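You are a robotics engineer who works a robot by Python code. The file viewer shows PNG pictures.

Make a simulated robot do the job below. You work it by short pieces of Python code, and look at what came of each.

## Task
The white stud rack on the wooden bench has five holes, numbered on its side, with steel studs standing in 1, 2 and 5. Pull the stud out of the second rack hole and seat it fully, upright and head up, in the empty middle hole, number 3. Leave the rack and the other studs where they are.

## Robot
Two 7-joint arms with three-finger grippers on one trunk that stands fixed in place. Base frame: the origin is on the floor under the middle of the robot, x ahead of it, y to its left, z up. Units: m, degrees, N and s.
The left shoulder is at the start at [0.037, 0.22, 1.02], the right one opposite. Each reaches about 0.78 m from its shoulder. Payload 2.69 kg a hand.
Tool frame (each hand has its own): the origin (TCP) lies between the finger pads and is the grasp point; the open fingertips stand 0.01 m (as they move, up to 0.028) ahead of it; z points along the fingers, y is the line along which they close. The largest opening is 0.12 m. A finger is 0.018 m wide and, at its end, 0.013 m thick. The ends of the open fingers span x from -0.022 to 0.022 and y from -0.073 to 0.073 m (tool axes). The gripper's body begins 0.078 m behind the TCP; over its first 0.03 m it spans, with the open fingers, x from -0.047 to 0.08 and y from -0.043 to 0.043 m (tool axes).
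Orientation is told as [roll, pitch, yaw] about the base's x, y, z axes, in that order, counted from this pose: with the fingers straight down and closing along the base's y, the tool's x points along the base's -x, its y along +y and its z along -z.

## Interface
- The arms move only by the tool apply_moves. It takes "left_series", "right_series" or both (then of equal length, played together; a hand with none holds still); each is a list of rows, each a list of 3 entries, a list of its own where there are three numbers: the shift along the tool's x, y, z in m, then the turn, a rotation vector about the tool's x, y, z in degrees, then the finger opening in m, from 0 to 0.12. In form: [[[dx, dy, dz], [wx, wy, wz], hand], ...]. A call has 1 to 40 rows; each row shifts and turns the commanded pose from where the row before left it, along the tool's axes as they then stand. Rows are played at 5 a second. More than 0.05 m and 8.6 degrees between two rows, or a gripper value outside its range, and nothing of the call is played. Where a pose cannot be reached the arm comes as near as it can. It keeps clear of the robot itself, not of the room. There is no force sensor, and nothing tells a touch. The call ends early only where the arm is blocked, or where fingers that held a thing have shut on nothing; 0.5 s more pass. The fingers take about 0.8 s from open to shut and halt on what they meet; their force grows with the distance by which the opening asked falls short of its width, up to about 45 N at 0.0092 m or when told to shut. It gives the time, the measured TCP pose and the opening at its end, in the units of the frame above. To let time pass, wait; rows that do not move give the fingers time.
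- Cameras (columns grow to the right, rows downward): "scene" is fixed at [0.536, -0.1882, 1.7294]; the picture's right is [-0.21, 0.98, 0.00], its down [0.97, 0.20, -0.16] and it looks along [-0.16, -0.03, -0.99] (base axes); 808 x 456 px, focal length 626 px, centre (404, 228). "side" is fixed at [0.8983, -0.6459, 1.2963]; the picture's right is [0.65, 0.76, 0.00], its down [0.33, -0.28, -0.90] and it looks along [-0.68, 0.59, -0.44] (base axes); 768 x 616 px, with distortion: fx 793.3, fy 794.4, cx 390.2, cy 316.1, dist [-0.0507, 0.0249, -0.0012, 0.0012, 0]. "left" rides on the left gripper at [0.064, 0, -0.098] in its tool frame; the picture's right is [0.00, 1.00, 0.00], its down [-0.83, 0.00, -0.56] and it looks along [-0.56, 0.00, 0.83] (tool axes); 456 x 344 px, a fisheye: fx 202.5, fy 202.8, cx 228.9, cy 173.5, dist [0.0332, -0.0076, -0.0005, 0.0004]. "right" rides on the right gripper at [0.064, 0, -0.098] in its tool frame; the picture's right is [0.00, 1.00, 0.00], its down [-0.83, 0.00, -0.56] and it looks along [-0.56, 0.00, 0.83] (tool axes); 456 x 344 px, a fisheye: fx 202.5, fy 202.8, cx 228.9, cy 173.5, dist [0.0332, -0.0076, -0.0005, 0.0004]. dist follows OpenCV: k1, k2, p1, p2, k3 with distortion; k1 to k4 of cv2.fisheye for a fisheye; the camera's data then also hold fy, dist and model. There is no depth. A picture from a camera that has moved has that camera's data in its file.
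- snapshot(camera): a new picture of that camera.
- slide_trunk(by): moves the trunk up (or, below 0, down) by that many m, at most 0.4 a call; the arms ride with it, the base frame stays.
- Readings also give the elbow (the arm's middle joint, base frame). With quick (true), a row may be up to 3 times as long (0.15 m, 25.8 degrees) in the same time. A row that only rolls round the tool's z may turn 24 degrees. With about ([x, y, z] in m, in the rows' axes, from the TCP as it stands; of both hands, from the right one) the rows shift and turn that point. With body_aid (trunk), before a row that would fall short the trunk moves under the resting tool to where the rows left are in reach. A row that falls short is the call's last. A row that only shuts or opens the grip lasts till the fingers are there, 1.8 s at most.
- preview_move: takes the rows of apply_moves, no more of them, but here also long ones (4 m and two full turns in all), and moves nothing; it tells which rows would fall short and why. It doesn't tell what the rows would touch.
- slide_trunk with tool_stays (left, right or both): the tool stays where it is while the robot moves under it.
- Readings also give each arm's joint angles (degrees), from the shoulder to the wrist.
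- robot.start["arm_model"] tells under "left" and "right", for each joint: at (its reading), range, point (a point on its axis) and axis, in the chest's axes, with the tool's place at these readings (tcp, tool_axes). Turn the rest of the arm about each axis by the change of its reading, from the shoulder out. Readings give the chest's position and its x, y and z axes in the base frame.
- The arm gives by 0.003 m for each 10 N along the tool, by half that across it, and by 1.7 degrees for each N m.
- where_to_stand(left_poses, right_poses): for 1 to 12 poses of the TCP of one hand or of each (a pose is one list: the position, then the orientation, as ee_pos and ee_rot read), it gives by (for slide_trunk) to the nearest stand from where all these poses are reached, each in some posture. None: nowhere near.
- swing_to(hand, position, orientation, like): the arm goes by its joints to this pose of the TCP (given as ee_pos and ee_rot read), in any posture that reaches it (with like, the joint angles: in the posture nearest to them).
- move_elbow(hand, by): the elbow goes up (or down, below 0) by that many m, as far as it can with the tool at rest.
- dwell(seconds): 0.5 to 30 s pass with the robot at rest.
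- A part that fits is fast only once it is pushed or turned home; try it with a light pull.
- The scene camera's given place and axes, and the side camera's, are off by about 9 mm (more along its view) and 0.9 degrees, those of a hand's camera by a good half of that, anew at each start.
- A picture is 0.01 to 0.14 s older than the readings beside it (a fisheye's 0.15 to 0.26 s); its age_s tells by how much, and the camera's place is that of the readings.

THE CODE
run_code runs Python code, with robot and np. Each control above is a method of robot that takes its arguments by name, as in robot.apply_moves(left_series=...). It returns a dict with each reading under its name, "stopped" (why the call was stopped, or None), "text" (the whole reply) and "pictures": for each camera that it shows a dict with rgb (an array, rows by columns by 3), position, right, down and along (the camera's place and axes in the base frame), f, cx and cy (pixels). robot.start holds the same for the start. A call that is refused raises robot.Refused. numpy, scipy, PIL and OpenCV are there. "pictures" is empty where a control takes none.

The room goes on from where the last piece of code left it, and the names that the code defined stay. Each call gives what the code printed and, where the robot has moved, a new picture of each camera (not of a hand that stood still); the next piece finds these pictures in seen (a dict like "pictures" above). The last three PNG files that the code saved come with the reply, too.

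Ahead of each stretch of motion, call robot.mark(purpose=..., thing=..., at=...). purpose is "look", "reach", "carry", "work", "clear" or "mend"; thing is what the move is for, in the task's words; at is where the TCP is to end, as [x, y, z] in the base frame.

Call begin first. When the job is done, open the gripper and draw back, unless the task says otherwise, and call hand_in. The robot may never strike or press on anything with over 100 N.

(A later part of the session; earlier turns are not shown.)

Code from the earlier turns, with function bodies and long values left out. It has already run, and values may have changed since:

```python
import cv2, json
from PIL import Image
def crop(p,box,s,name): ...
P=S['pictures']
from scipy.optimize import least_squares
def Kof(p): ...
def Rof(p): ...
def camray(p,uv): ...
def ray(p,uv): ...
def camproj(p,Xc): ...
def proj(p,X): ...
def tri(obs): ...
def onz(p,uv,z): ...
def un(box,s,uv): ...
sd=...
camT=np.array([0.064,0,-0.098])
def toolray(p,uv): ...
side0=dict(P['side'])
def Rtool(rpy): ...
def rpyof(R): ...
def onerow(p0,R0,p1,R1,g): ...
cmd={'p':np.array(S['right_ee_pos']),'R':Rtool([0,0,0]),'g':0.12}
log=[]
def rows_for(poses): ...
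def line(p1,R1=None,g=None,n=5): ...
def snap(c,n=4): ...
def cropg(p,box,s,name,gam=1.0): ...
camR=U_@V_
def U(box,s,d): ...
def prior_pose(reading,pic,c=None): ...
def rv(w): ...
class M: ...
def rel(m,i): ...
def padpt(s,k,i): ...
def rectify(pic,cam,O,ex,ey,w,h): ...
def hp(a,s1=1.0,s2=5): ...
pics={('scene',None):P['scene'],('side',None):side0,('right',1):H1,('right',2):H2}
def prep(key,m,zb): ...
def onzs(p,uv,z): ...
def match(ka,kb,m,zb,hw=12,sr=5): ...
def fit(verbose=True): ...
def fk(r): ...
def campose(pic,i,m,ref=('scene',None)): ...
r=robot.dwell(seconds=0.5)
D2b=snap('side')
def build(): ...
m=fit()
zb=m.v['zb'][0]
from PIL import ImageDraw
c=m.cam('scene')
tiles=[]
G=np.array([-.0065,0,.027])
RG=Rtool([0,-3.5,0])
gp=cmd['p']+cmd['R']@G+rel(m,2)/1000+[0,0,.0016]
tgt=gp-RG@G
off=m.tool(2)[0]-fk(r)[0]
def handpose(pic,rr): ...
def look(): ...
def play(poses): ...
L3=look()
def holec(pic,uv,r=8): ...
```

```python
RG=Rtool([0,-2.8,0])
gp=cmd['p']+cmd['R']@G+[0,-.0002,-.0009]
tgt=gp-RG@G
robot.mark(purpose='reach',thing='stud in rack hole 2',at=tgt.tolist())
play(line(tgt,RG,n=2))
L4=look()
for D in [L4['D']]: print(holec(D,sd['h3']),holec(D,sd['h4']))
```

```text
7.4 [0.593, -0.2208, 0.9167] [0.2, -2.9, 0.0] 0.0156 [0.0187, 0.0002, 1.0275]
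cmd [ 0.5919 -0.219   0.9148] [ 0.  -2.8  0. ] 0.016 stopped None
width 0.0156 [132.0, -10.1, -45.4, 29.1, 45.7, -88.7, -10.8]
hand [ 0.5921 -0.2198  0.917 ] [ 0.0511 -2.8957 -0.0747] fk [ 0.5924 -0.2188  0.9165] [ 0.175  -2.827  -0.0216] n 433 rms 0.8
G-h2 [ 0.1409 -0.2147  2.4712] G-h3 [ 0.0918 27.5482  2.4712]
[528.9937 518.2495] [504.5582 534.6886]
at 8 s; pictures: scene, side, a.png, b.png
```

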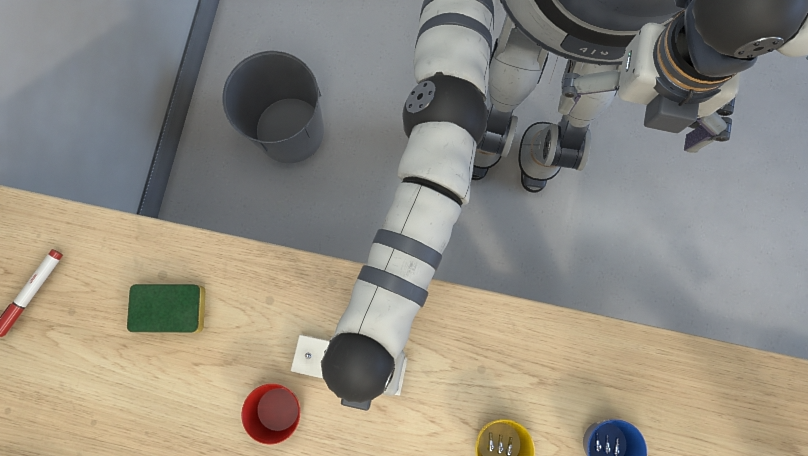

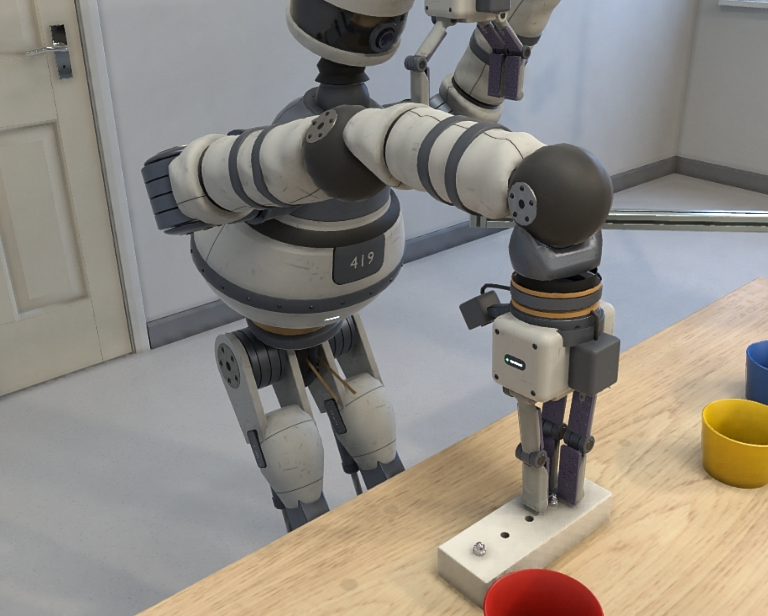

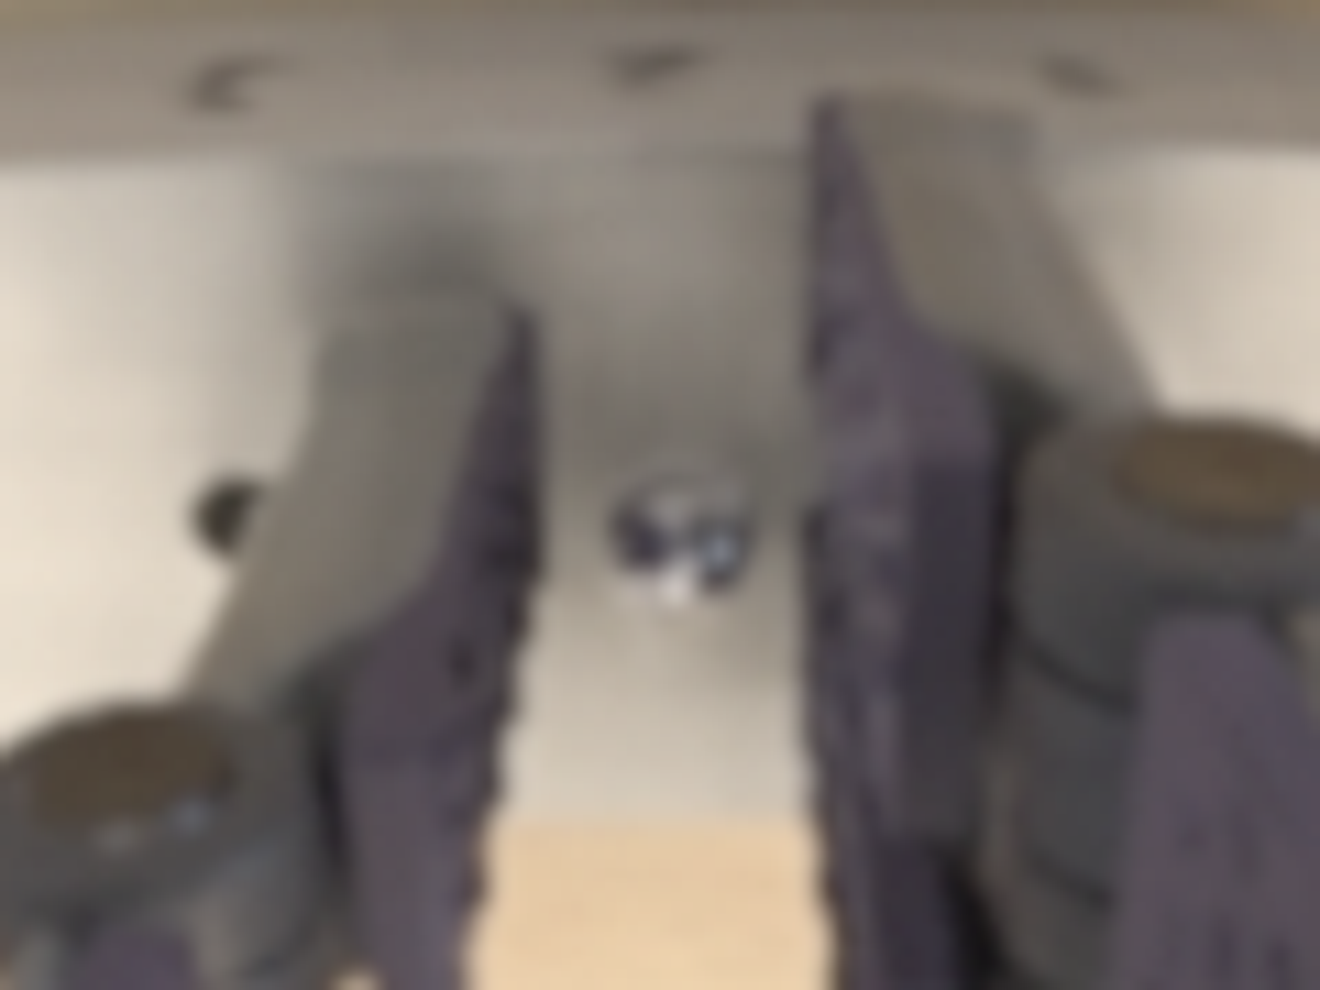

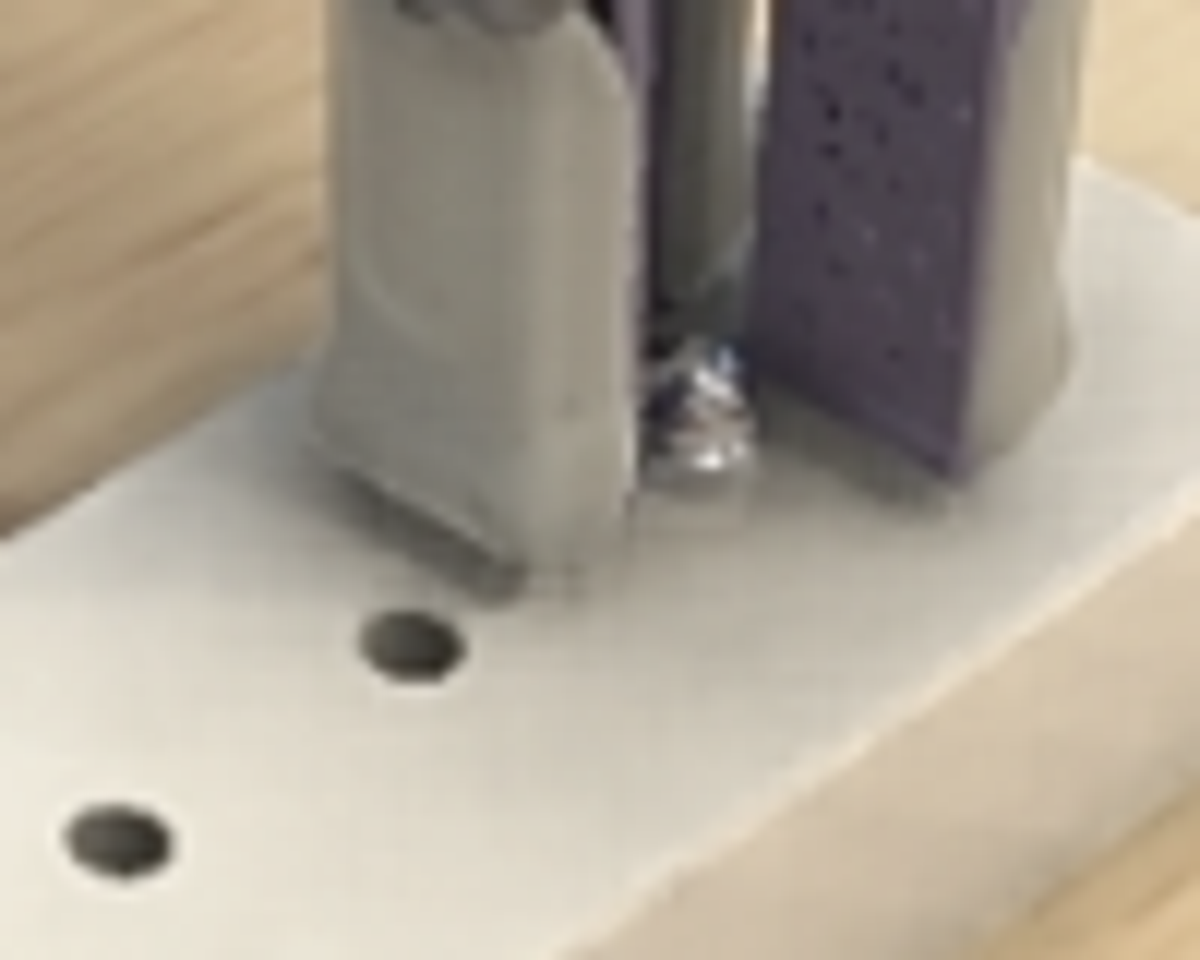

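```python
tgt=cmd['p']+[0,0.0001,.0013]
robot.mark(purpose='reach',thing='stud in rack hole 2',at=tgt.tolist())
play([(tgt,RG,0.016),(tgt,RG,0.005)])
L5=look()
for D in [L5['D']]: print(holec(D,sd['h3']),holec(D,sd['h4']))
```

```text
8.7 [0.5929, -0.2209, 0.9167] [0.2, -2.8, -0.1] 0.0091 [0.019, 0.0001, 1.0274]
cmd [ 0.5919 -0.2189  0.9161] [ 0.  -2.8  0. ] 0.005 stopped None
width 0.0091 [132.2, -10.2, -45.4, 29.4, 45.7, -88.6, -10.9]
hand [ 0.5921 -0.2197  0.9171] [ 0.047  -2.9019 -0.072 ] fk [ 0.5925 -0.219   0.9173] [ 0.1646 -2.9054 -0.0427] n 441 rms 0.8
G-h2 [ 0.1454 -0.1679  2.636 ] G-h3 [ 0.0963 27.595   2.636 ]
[528.8962 518.2099] [504.5095 534.5591]
at 9 s; pictures: scene, right, side, a.png, b.png
```

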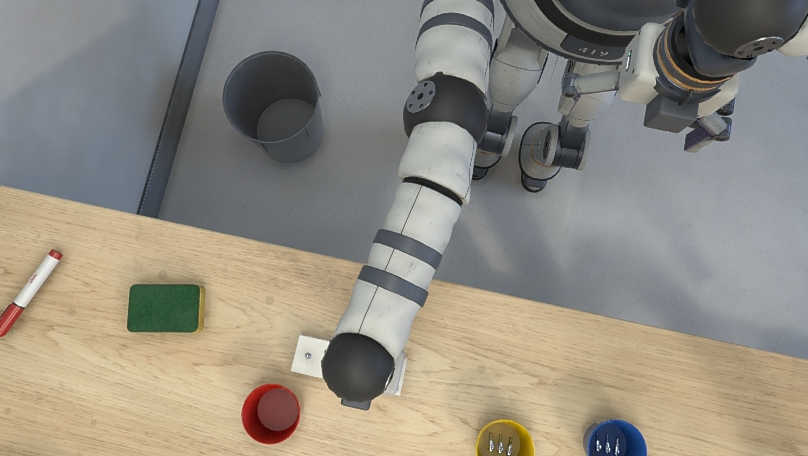

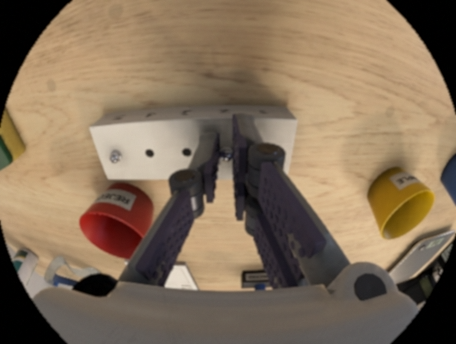

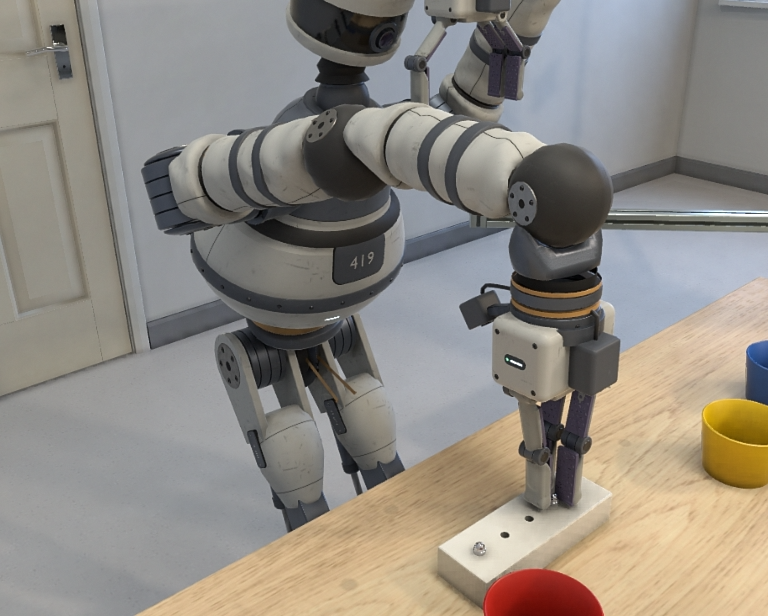

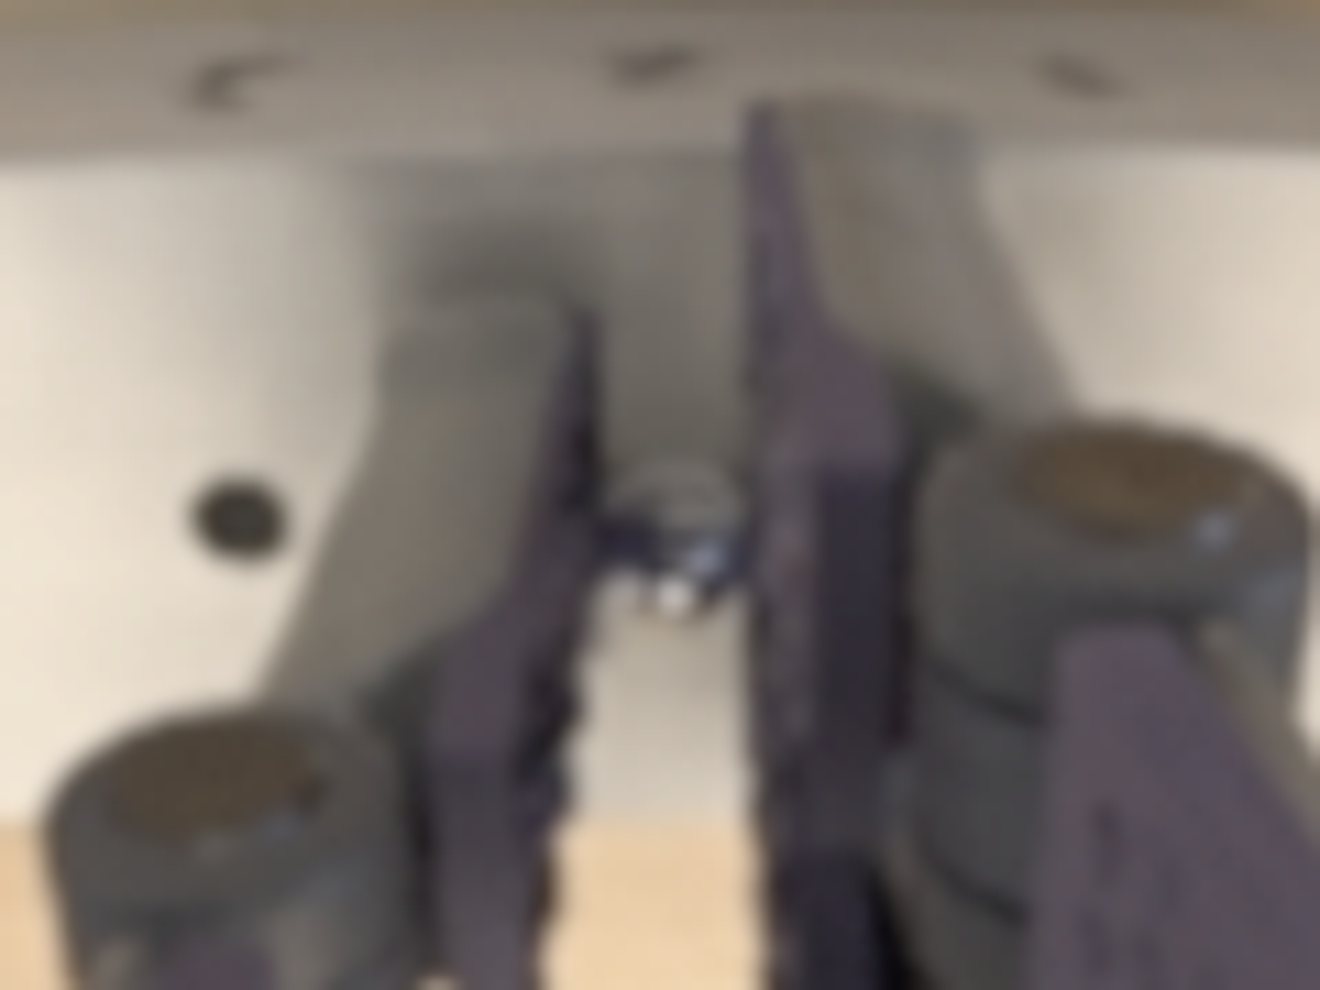

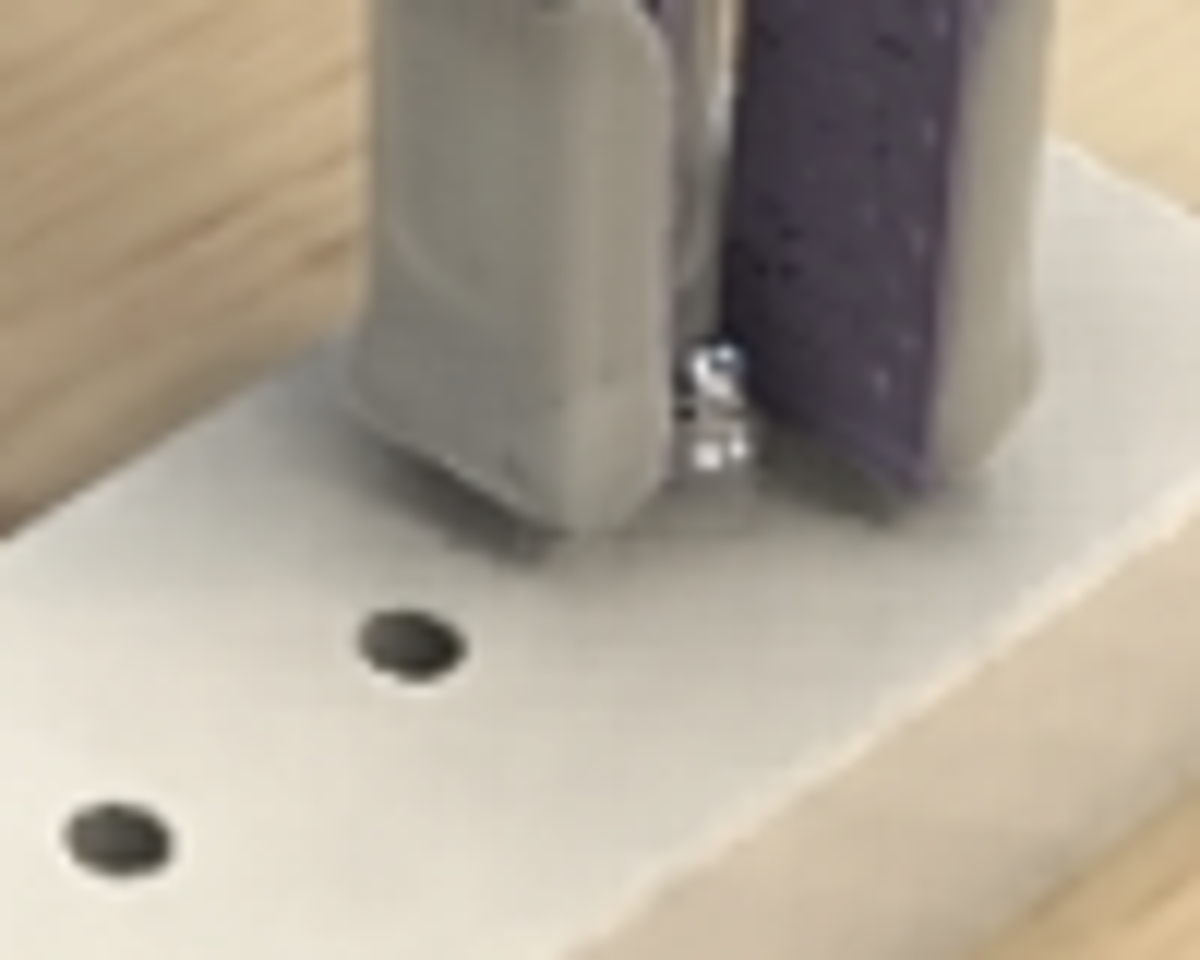

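```python
pg=cmd['p'].copy()
top=pg+[0,0,.0215]
print(robot.preview_move(right_series=rows_for([(top,RG,.005),(top+[0,-.028,0],RG,.005)]))['text'])
robot.mark(purpose='work',thing='stud from rack hole 2',at=top.tolist())
rr=play([(pg+[0,0,z],RG,.005) for z in (.001,.003,.0055,.008)])
D=snap('side',1);dv=np.linalg.norm(holec(D,sd['h3'])-holec(side0,sd['h3']));print('rack shift px',dv)
cropg(D,(495,465,595,545),12,'c.png',0.8)
if dv<0.6 and rr['right_gripper_width']>.0082 and not rr['stopped']:
    play([(pg+[0,0,z],RG,.005) for z in (.0105,.014,.0175,.020,.0215)])
L6=look()
```

```text
every row is in reach
10.4 [0.5916, -0.2204, 0.9256] [0.1, -2.8, -0.1] 0.0091 [0.019, 0.0001, 1.0274]
cmd [ 0.5919 -0.2189  0.9241] [ 0.  -2.8  0. ] 0.005 stopped None
rack shift px 0.06854409317469438
11.6 [0.5927, -0.2187, 0.9368] [0.1, -2.8, 0.0] 0.0091 [0.019, 0.0001, 1.0274]
cmd [ 0.5919 -0.2189  0.9376] [ 0.  -2.8  0. ] 0.005 stopped None
width 0.0091 [131.3, -7.1, -45.4, 20.6, 45.0, -93.8, -7.6]
hand [ 0.5924 -0.2196  0.9375] [ 0.0435 -2.8634 -0.0775] fk [ 0.5927 -0.2192  0.9378] [ 0.1789 -2.8572 -0.0406] n 473 rms 0.74
G-h2 [ 0.435  -0.069  22.9623] G-h3 [ 0.386  27.6939 22.9623]
at 12 s; pictures: scene, right, side, c.png, a.png, b.png
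```

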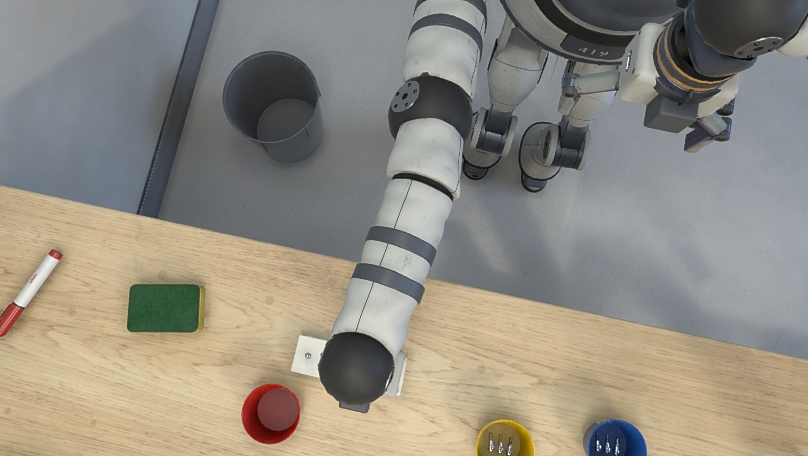

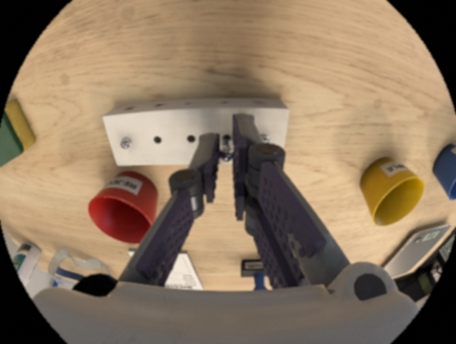

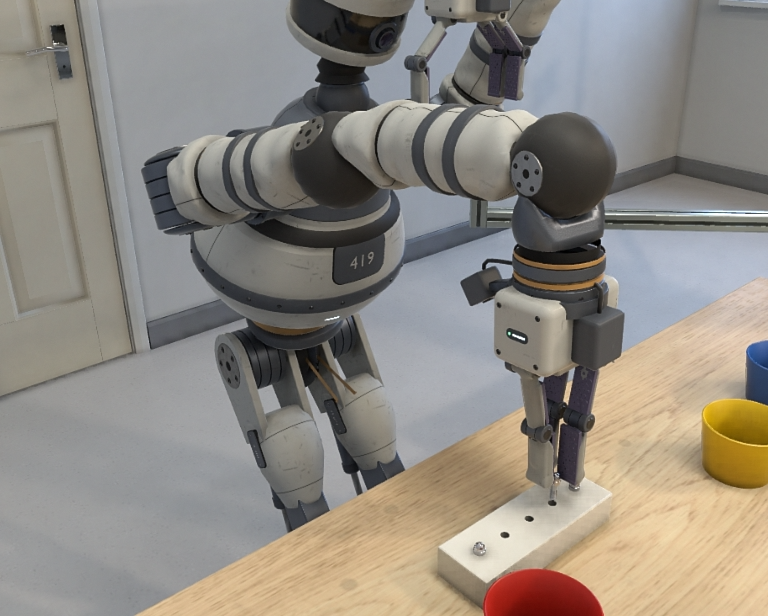

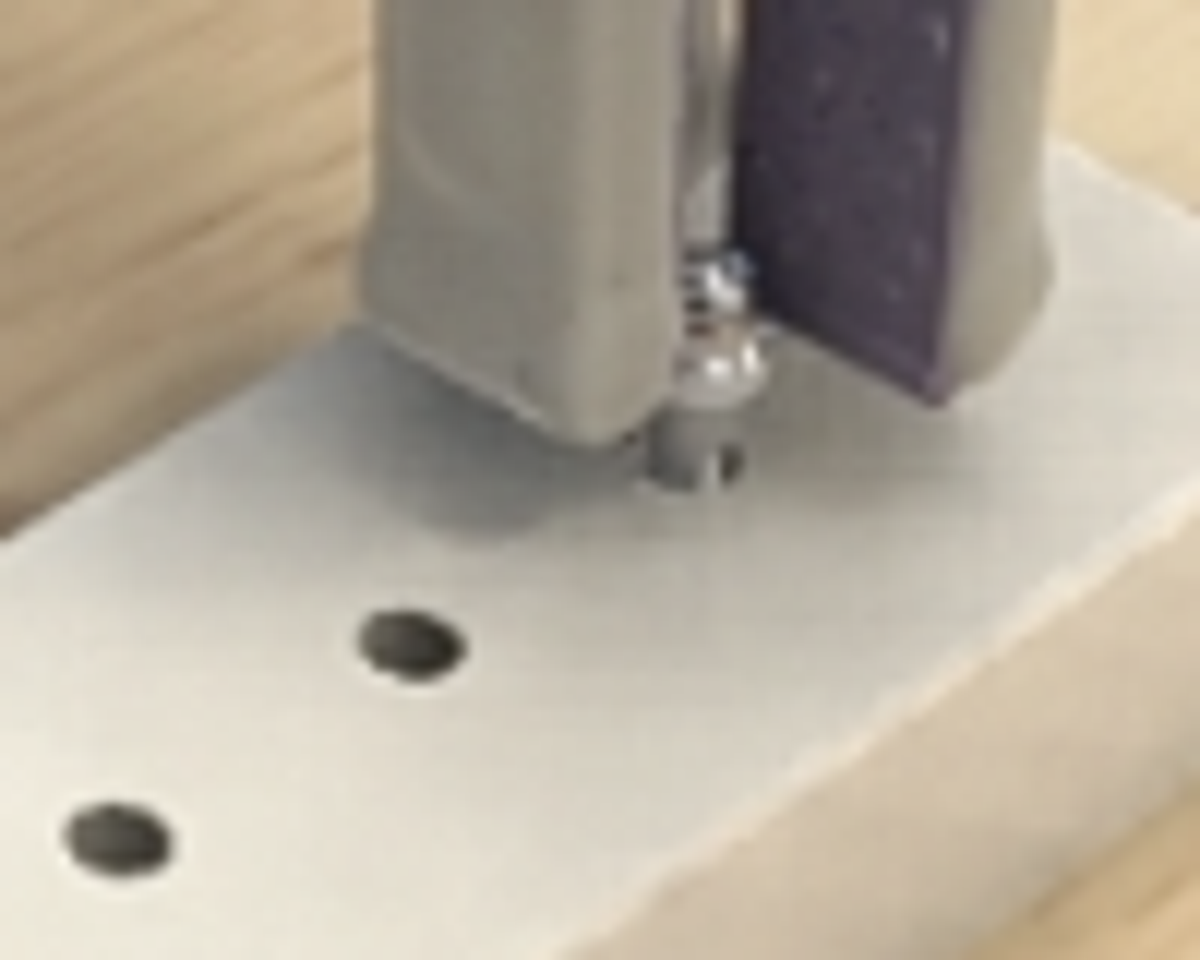

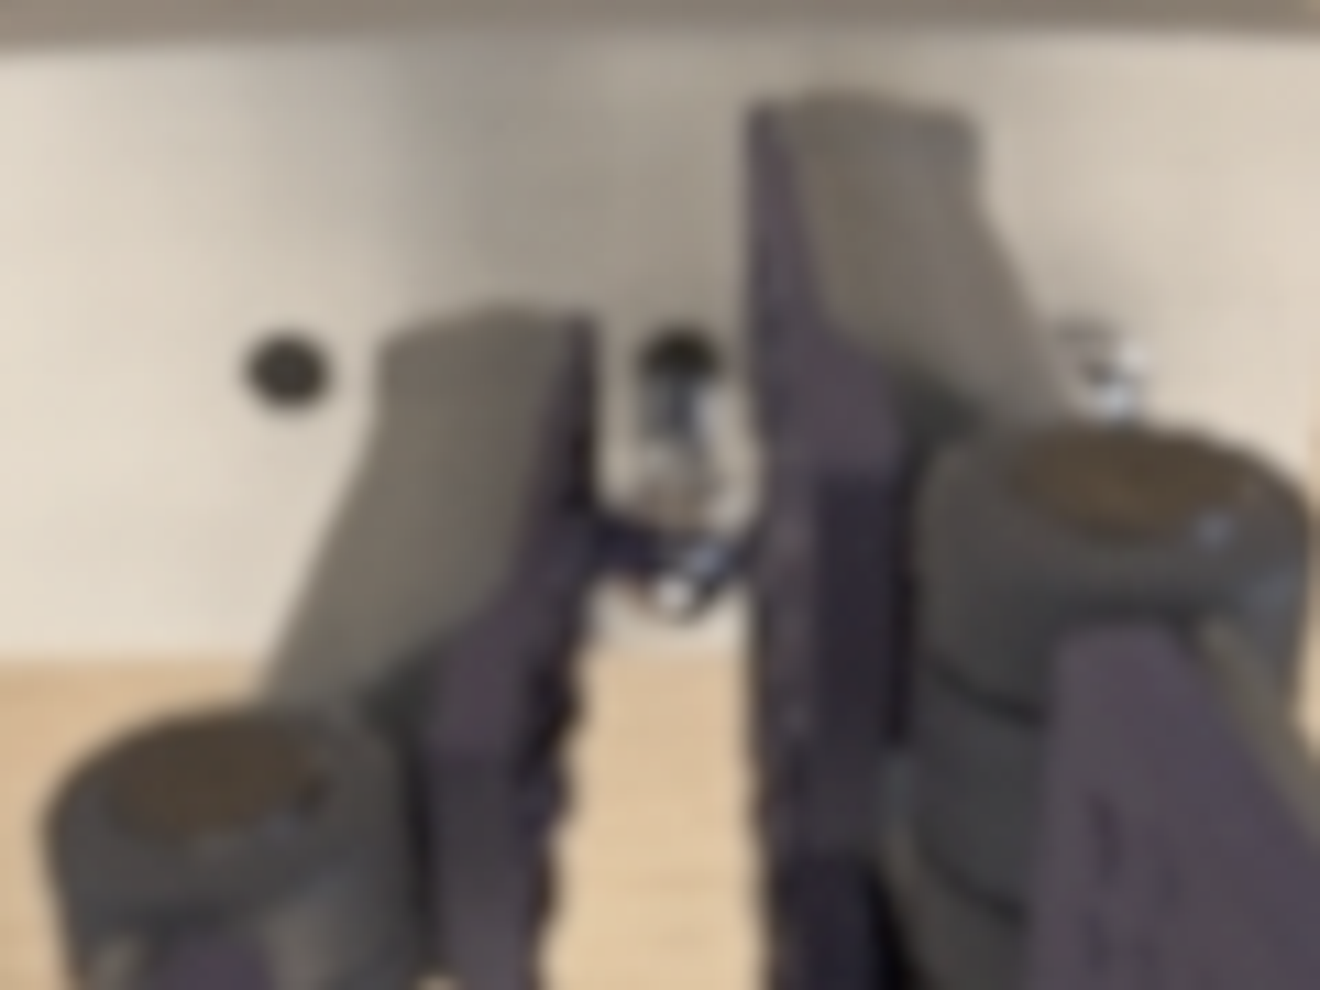

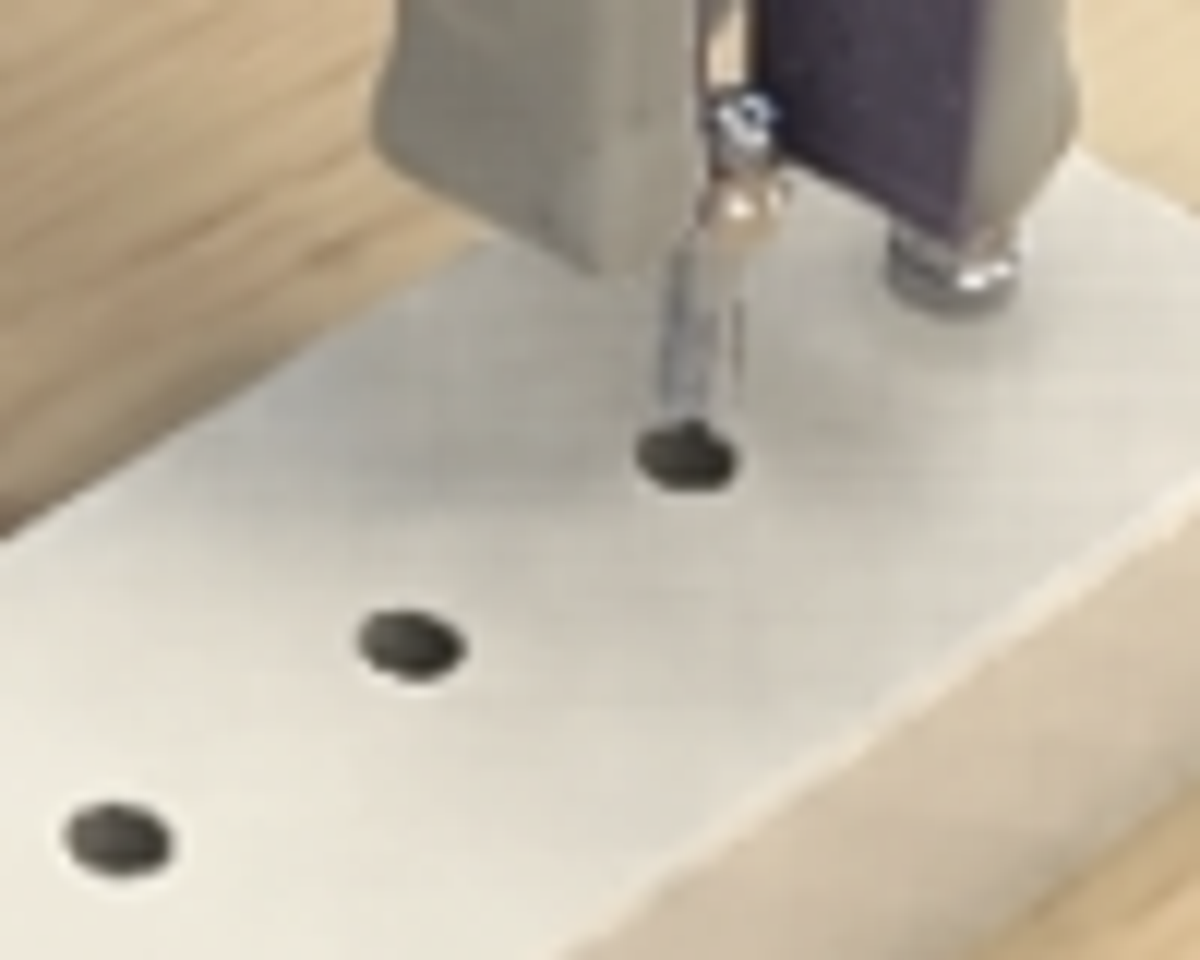

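```python
cs=m.cam('side');zr=m.v['rack'][2]
hh={k:onz(cs,holec(L6['D'],proj(cs,m.pt(k))[0]),zr) for k in ['h2','h3','h4']}
print({k:(v-m.pt(k))*1e3 for k,v in hh.items()})
Sx=L5['R'].T@(m.pt('h2')-L5['t']);Sa=L5['R'].T@np.array([0,0,1.])  # collar underside centre and axis in tool frame
d=m.pt('h3')-(L6['t']+L6['R']@Sx);d[2]=-.0005;print(d*1e3)
tgt=cmd['p']+d
robot.mark(purpose='carry',thing='stud to rack hole 3',at=tgt.tolist())
play(line(tgt,n=6))
L7=look()
def views(L,k='h3',name='c.png'):
    tiles=[];X=m.pt(k);B=L['t']+L['R']@Sx;A=L['R']@Sa
    print('collar-hole',(B-X)*1e3,'tip-hole',(B-A*.016-X)*1e3)
    for ov in (0,1):
      row=[]
      for pic,c in [(L['D'],cs),(L['H'],L['c'])]:
        d=X-c['position'];d/=np.linalg.norm(d);e1=np.cross(d,[0,0,1]);e1/=np.linalg.norm(e1);e2=np.cross(d,e1);s=.00005
        a=Image.fromarray((255*(rectify(pic,c,X-e1*s*170-e2*s*560,e1*s,e2*s,340,700)/255.)**.8).astype(np.uint8));dr=ImageDraw.Draw(a)
        for C,rr,col in [(X,3.5,'red'),(B,4.6,'green'),(B-A*.016,3.1,'yellow')][:3*ov]:
            for t in np.linspace(0,2*np.pi,30):
                q=C+np.array([rr*np.cos(t),rr*np.sin(t),0])/1000-c['position'];q=q*((X-c['position'])@d)/(q@d)+c['position']-X
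                u,v=170+q@e1/s,560+q@e2/s;dr.ellipse([u-1,v-1,u+1,v+1],fill=col)
        tiles.append(np.array(a))
    Image.fromarray(np.hstack(tiles)).save(name)
views(L7)
```

```text
{'h2': array([-0.1277,  0.1089,  0.    ]), 'h3': array([0.0371, 0.0134, 0.    ]), 'h4': array([-0.0643,  0.0411,  0.    ])}
[ -0.2388 -27.8617  -0.5   ]
13.6 [0.5925, -0.2482, 0.9371] [0.2, -2.8, 0.0] 0.0091 [0.0189, 0.0002, 1.0274]
cmd [ 0.5917 -0.2468  0.9371] [ 0.  -2.8  0. ] 0.005 stopped None
width 0.0091 [130.6, -3.5, -45.4, 18.5, 44.1, -94.5, -9.6]
hand [ 0.5924 -0.2472  0.9376] [ 0.0605 -2.8739 -0.0745] fk [ 0.5925 -0.2472  0.9377] [ 0.175  -2.8043 -0.0639] n 493 rms 0.8
G-h2 [  0.3936 -27.6638  23.0877] G-h3 [ 0.3445  0.0991 23.0877]
collar-hole [ 0.1978  0.2676 20.4518] tip-hole [0.19   0.2714 4.4518]
at 14 s; pictures: scene, right, side, a.png, b.png, c.png
```

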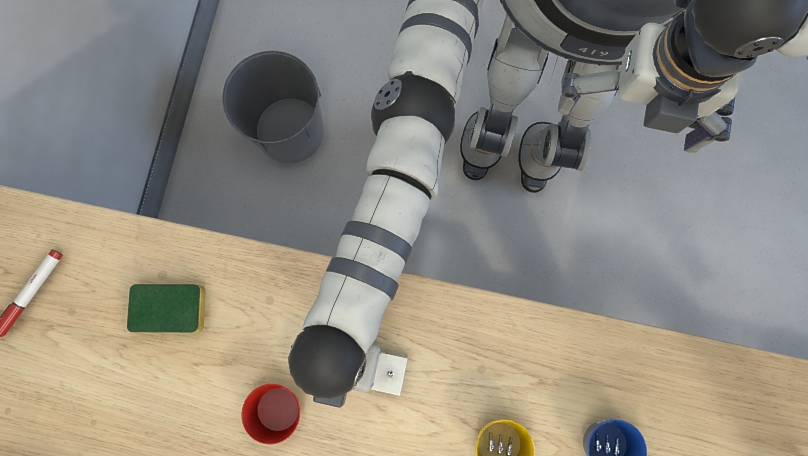

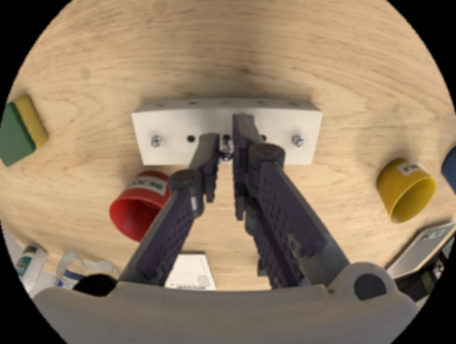

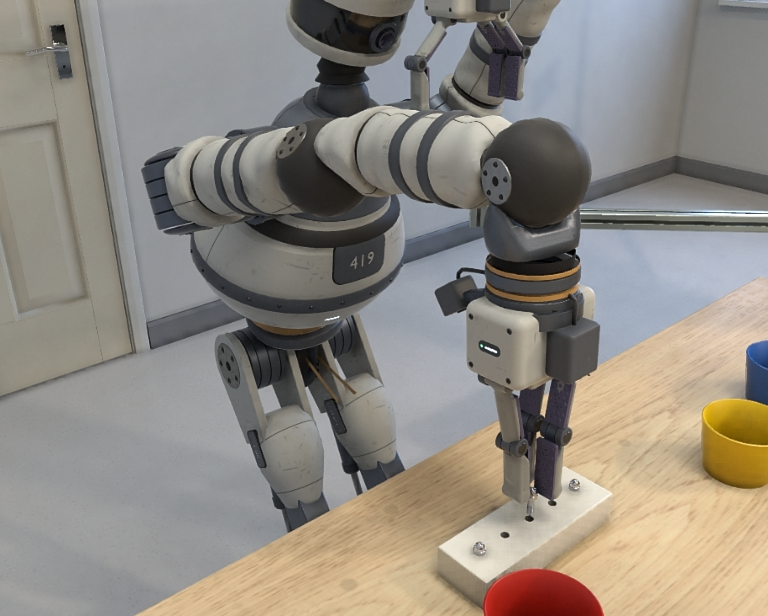

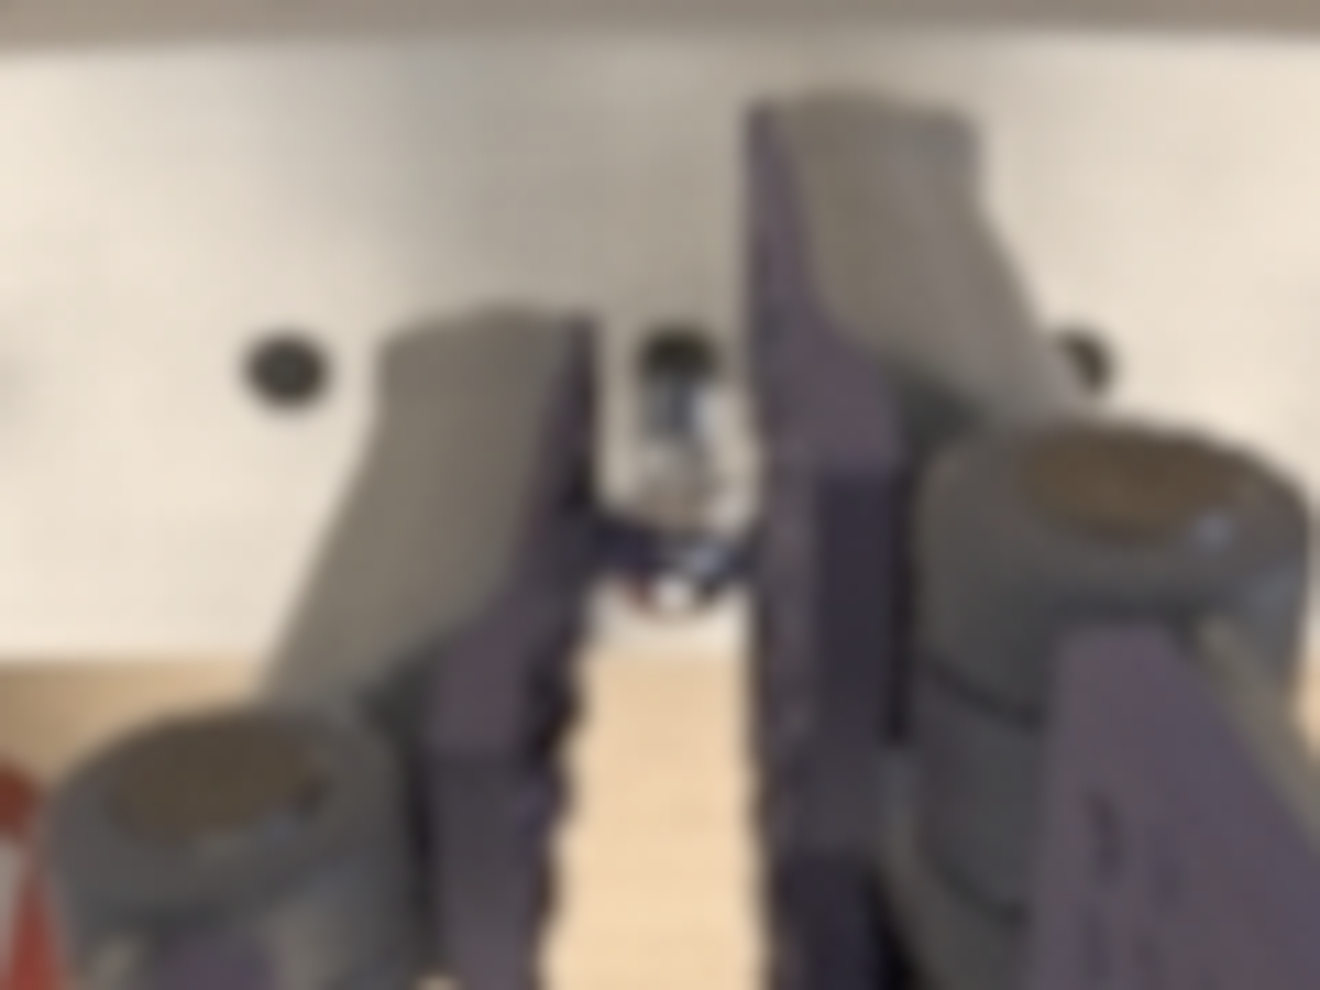

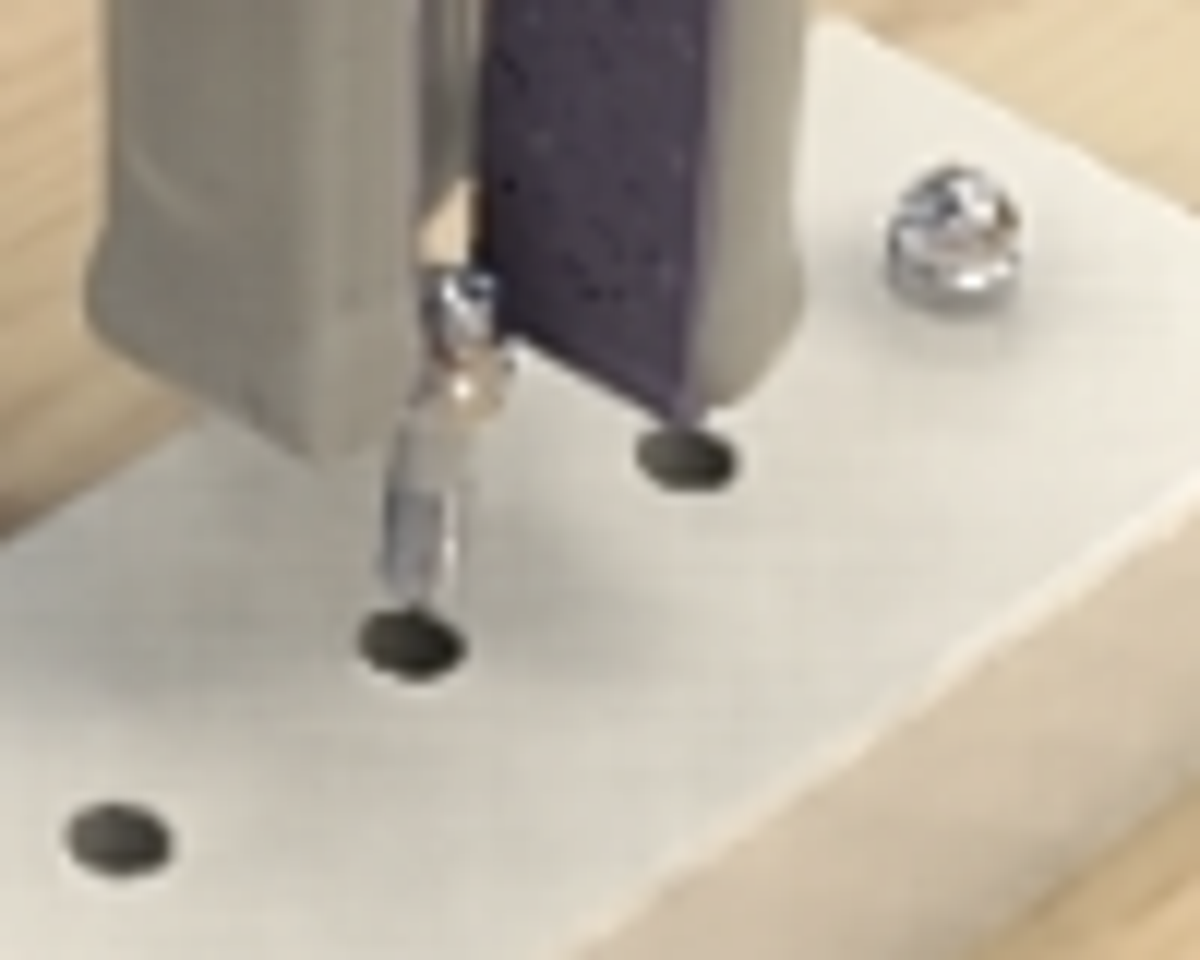

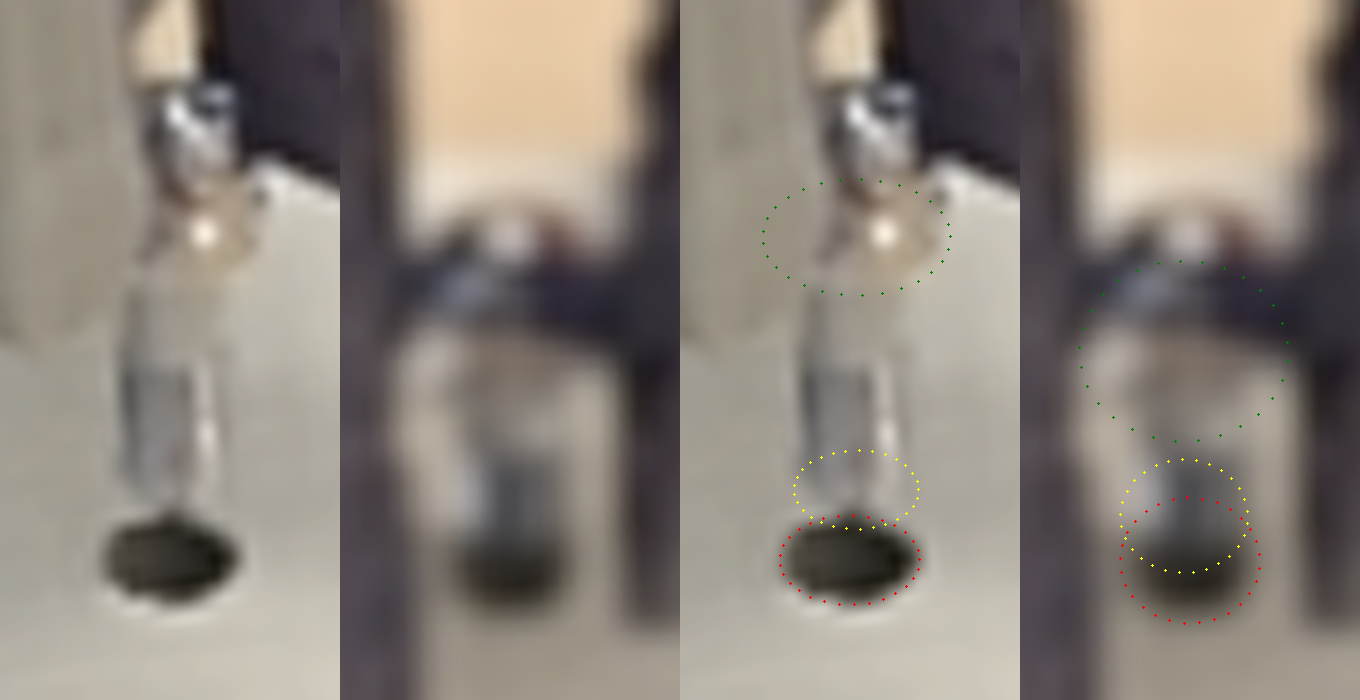

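```python
p7=cmd['p']+[-.0001,-.00025,0]
seat=np.array([p7[0],p7[1],pg[2]])
robot.mark(purpose='carry',thing='stud into rack hole 3',at=(p7-[0,0,.012]).tolist())
play([(p7-[0,0,z],RG,.005) for z in (.0015,.0035,.0055,.0075,.010,.012)])
L8=look();views(L8)
```

```text
15.8 [0.5924, -0.2476, 0.9256] [0.2, -2.8, -0.1] 0.0047 [0.0191, 0.0, 1.0274]
cmd [ 0.5916 -0.247   0.9251] [ 0.  -2.8  0. ] 0.005 stopped stopped in row 6 (right hand): the held thing left the tool; the commanded pose is now the measured one
t: 15.8
left_ee_pos: [0.2813, -0.0051, 1.1356]
left_ee_rot: [0.0, 0.0, 0.0]
left_gripper_width: 0.1202
left_joint angles: [169.7, 8.5, 82.1, 77.9, -32.4, -103.4, 72.4]
left_elbow: [0.1885, 0.2342, 1.2692]
right_ee_pos: [0.5924, -0.2476, 0.9256]
right_ee_rot: [0.2, -2.8, -0.1]
right_gripper_width: 0.0047
right_joint angles: [131.8, -5.8, -45.0, 25.5, 44.0, -90.7, -12.2]
right_elbow: [0.3157, -0.2096, 1.1101]
right joints allow a turn about the tool's z of: [180.0, -160.0]
trunk travel left (down, up): [-0.386, 0.052]
chest position: [0.0191, 0.0, 1.0274]
chest axes: [[0.9385, 0.0, -0.3454], [0.0, 1.0, 0.0001], [0.3454, -0.0001, 0.9385]]
stopped in row 6 (right hand): the held thing left the tool; the commanded pose is now the measured one
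width 0.0047 [131.8, -5.8, -45.0, 25.5, 44.0, -90.6, -12.2]
hand [ 0.5921 -0.2479  0.9257] [ 0.0636 -2.9058 -0.0758] fk [ 0.5925 -0.2477  0.9256] [ 0.1645 -2.8743 -0.016 ] n 464 rms 0.9
G-h2 [  0.1217 -28.3379  11.2158] G-h3 [ 0.0726 -0.575  11.2158]
collar-hole [-0.0726 -0.4063  8.5798] tip-hole [-0.0716 -0.4017 -7.4202]
at 16 s; pictures: scene, right, side, a.png, b.png, c.png
```

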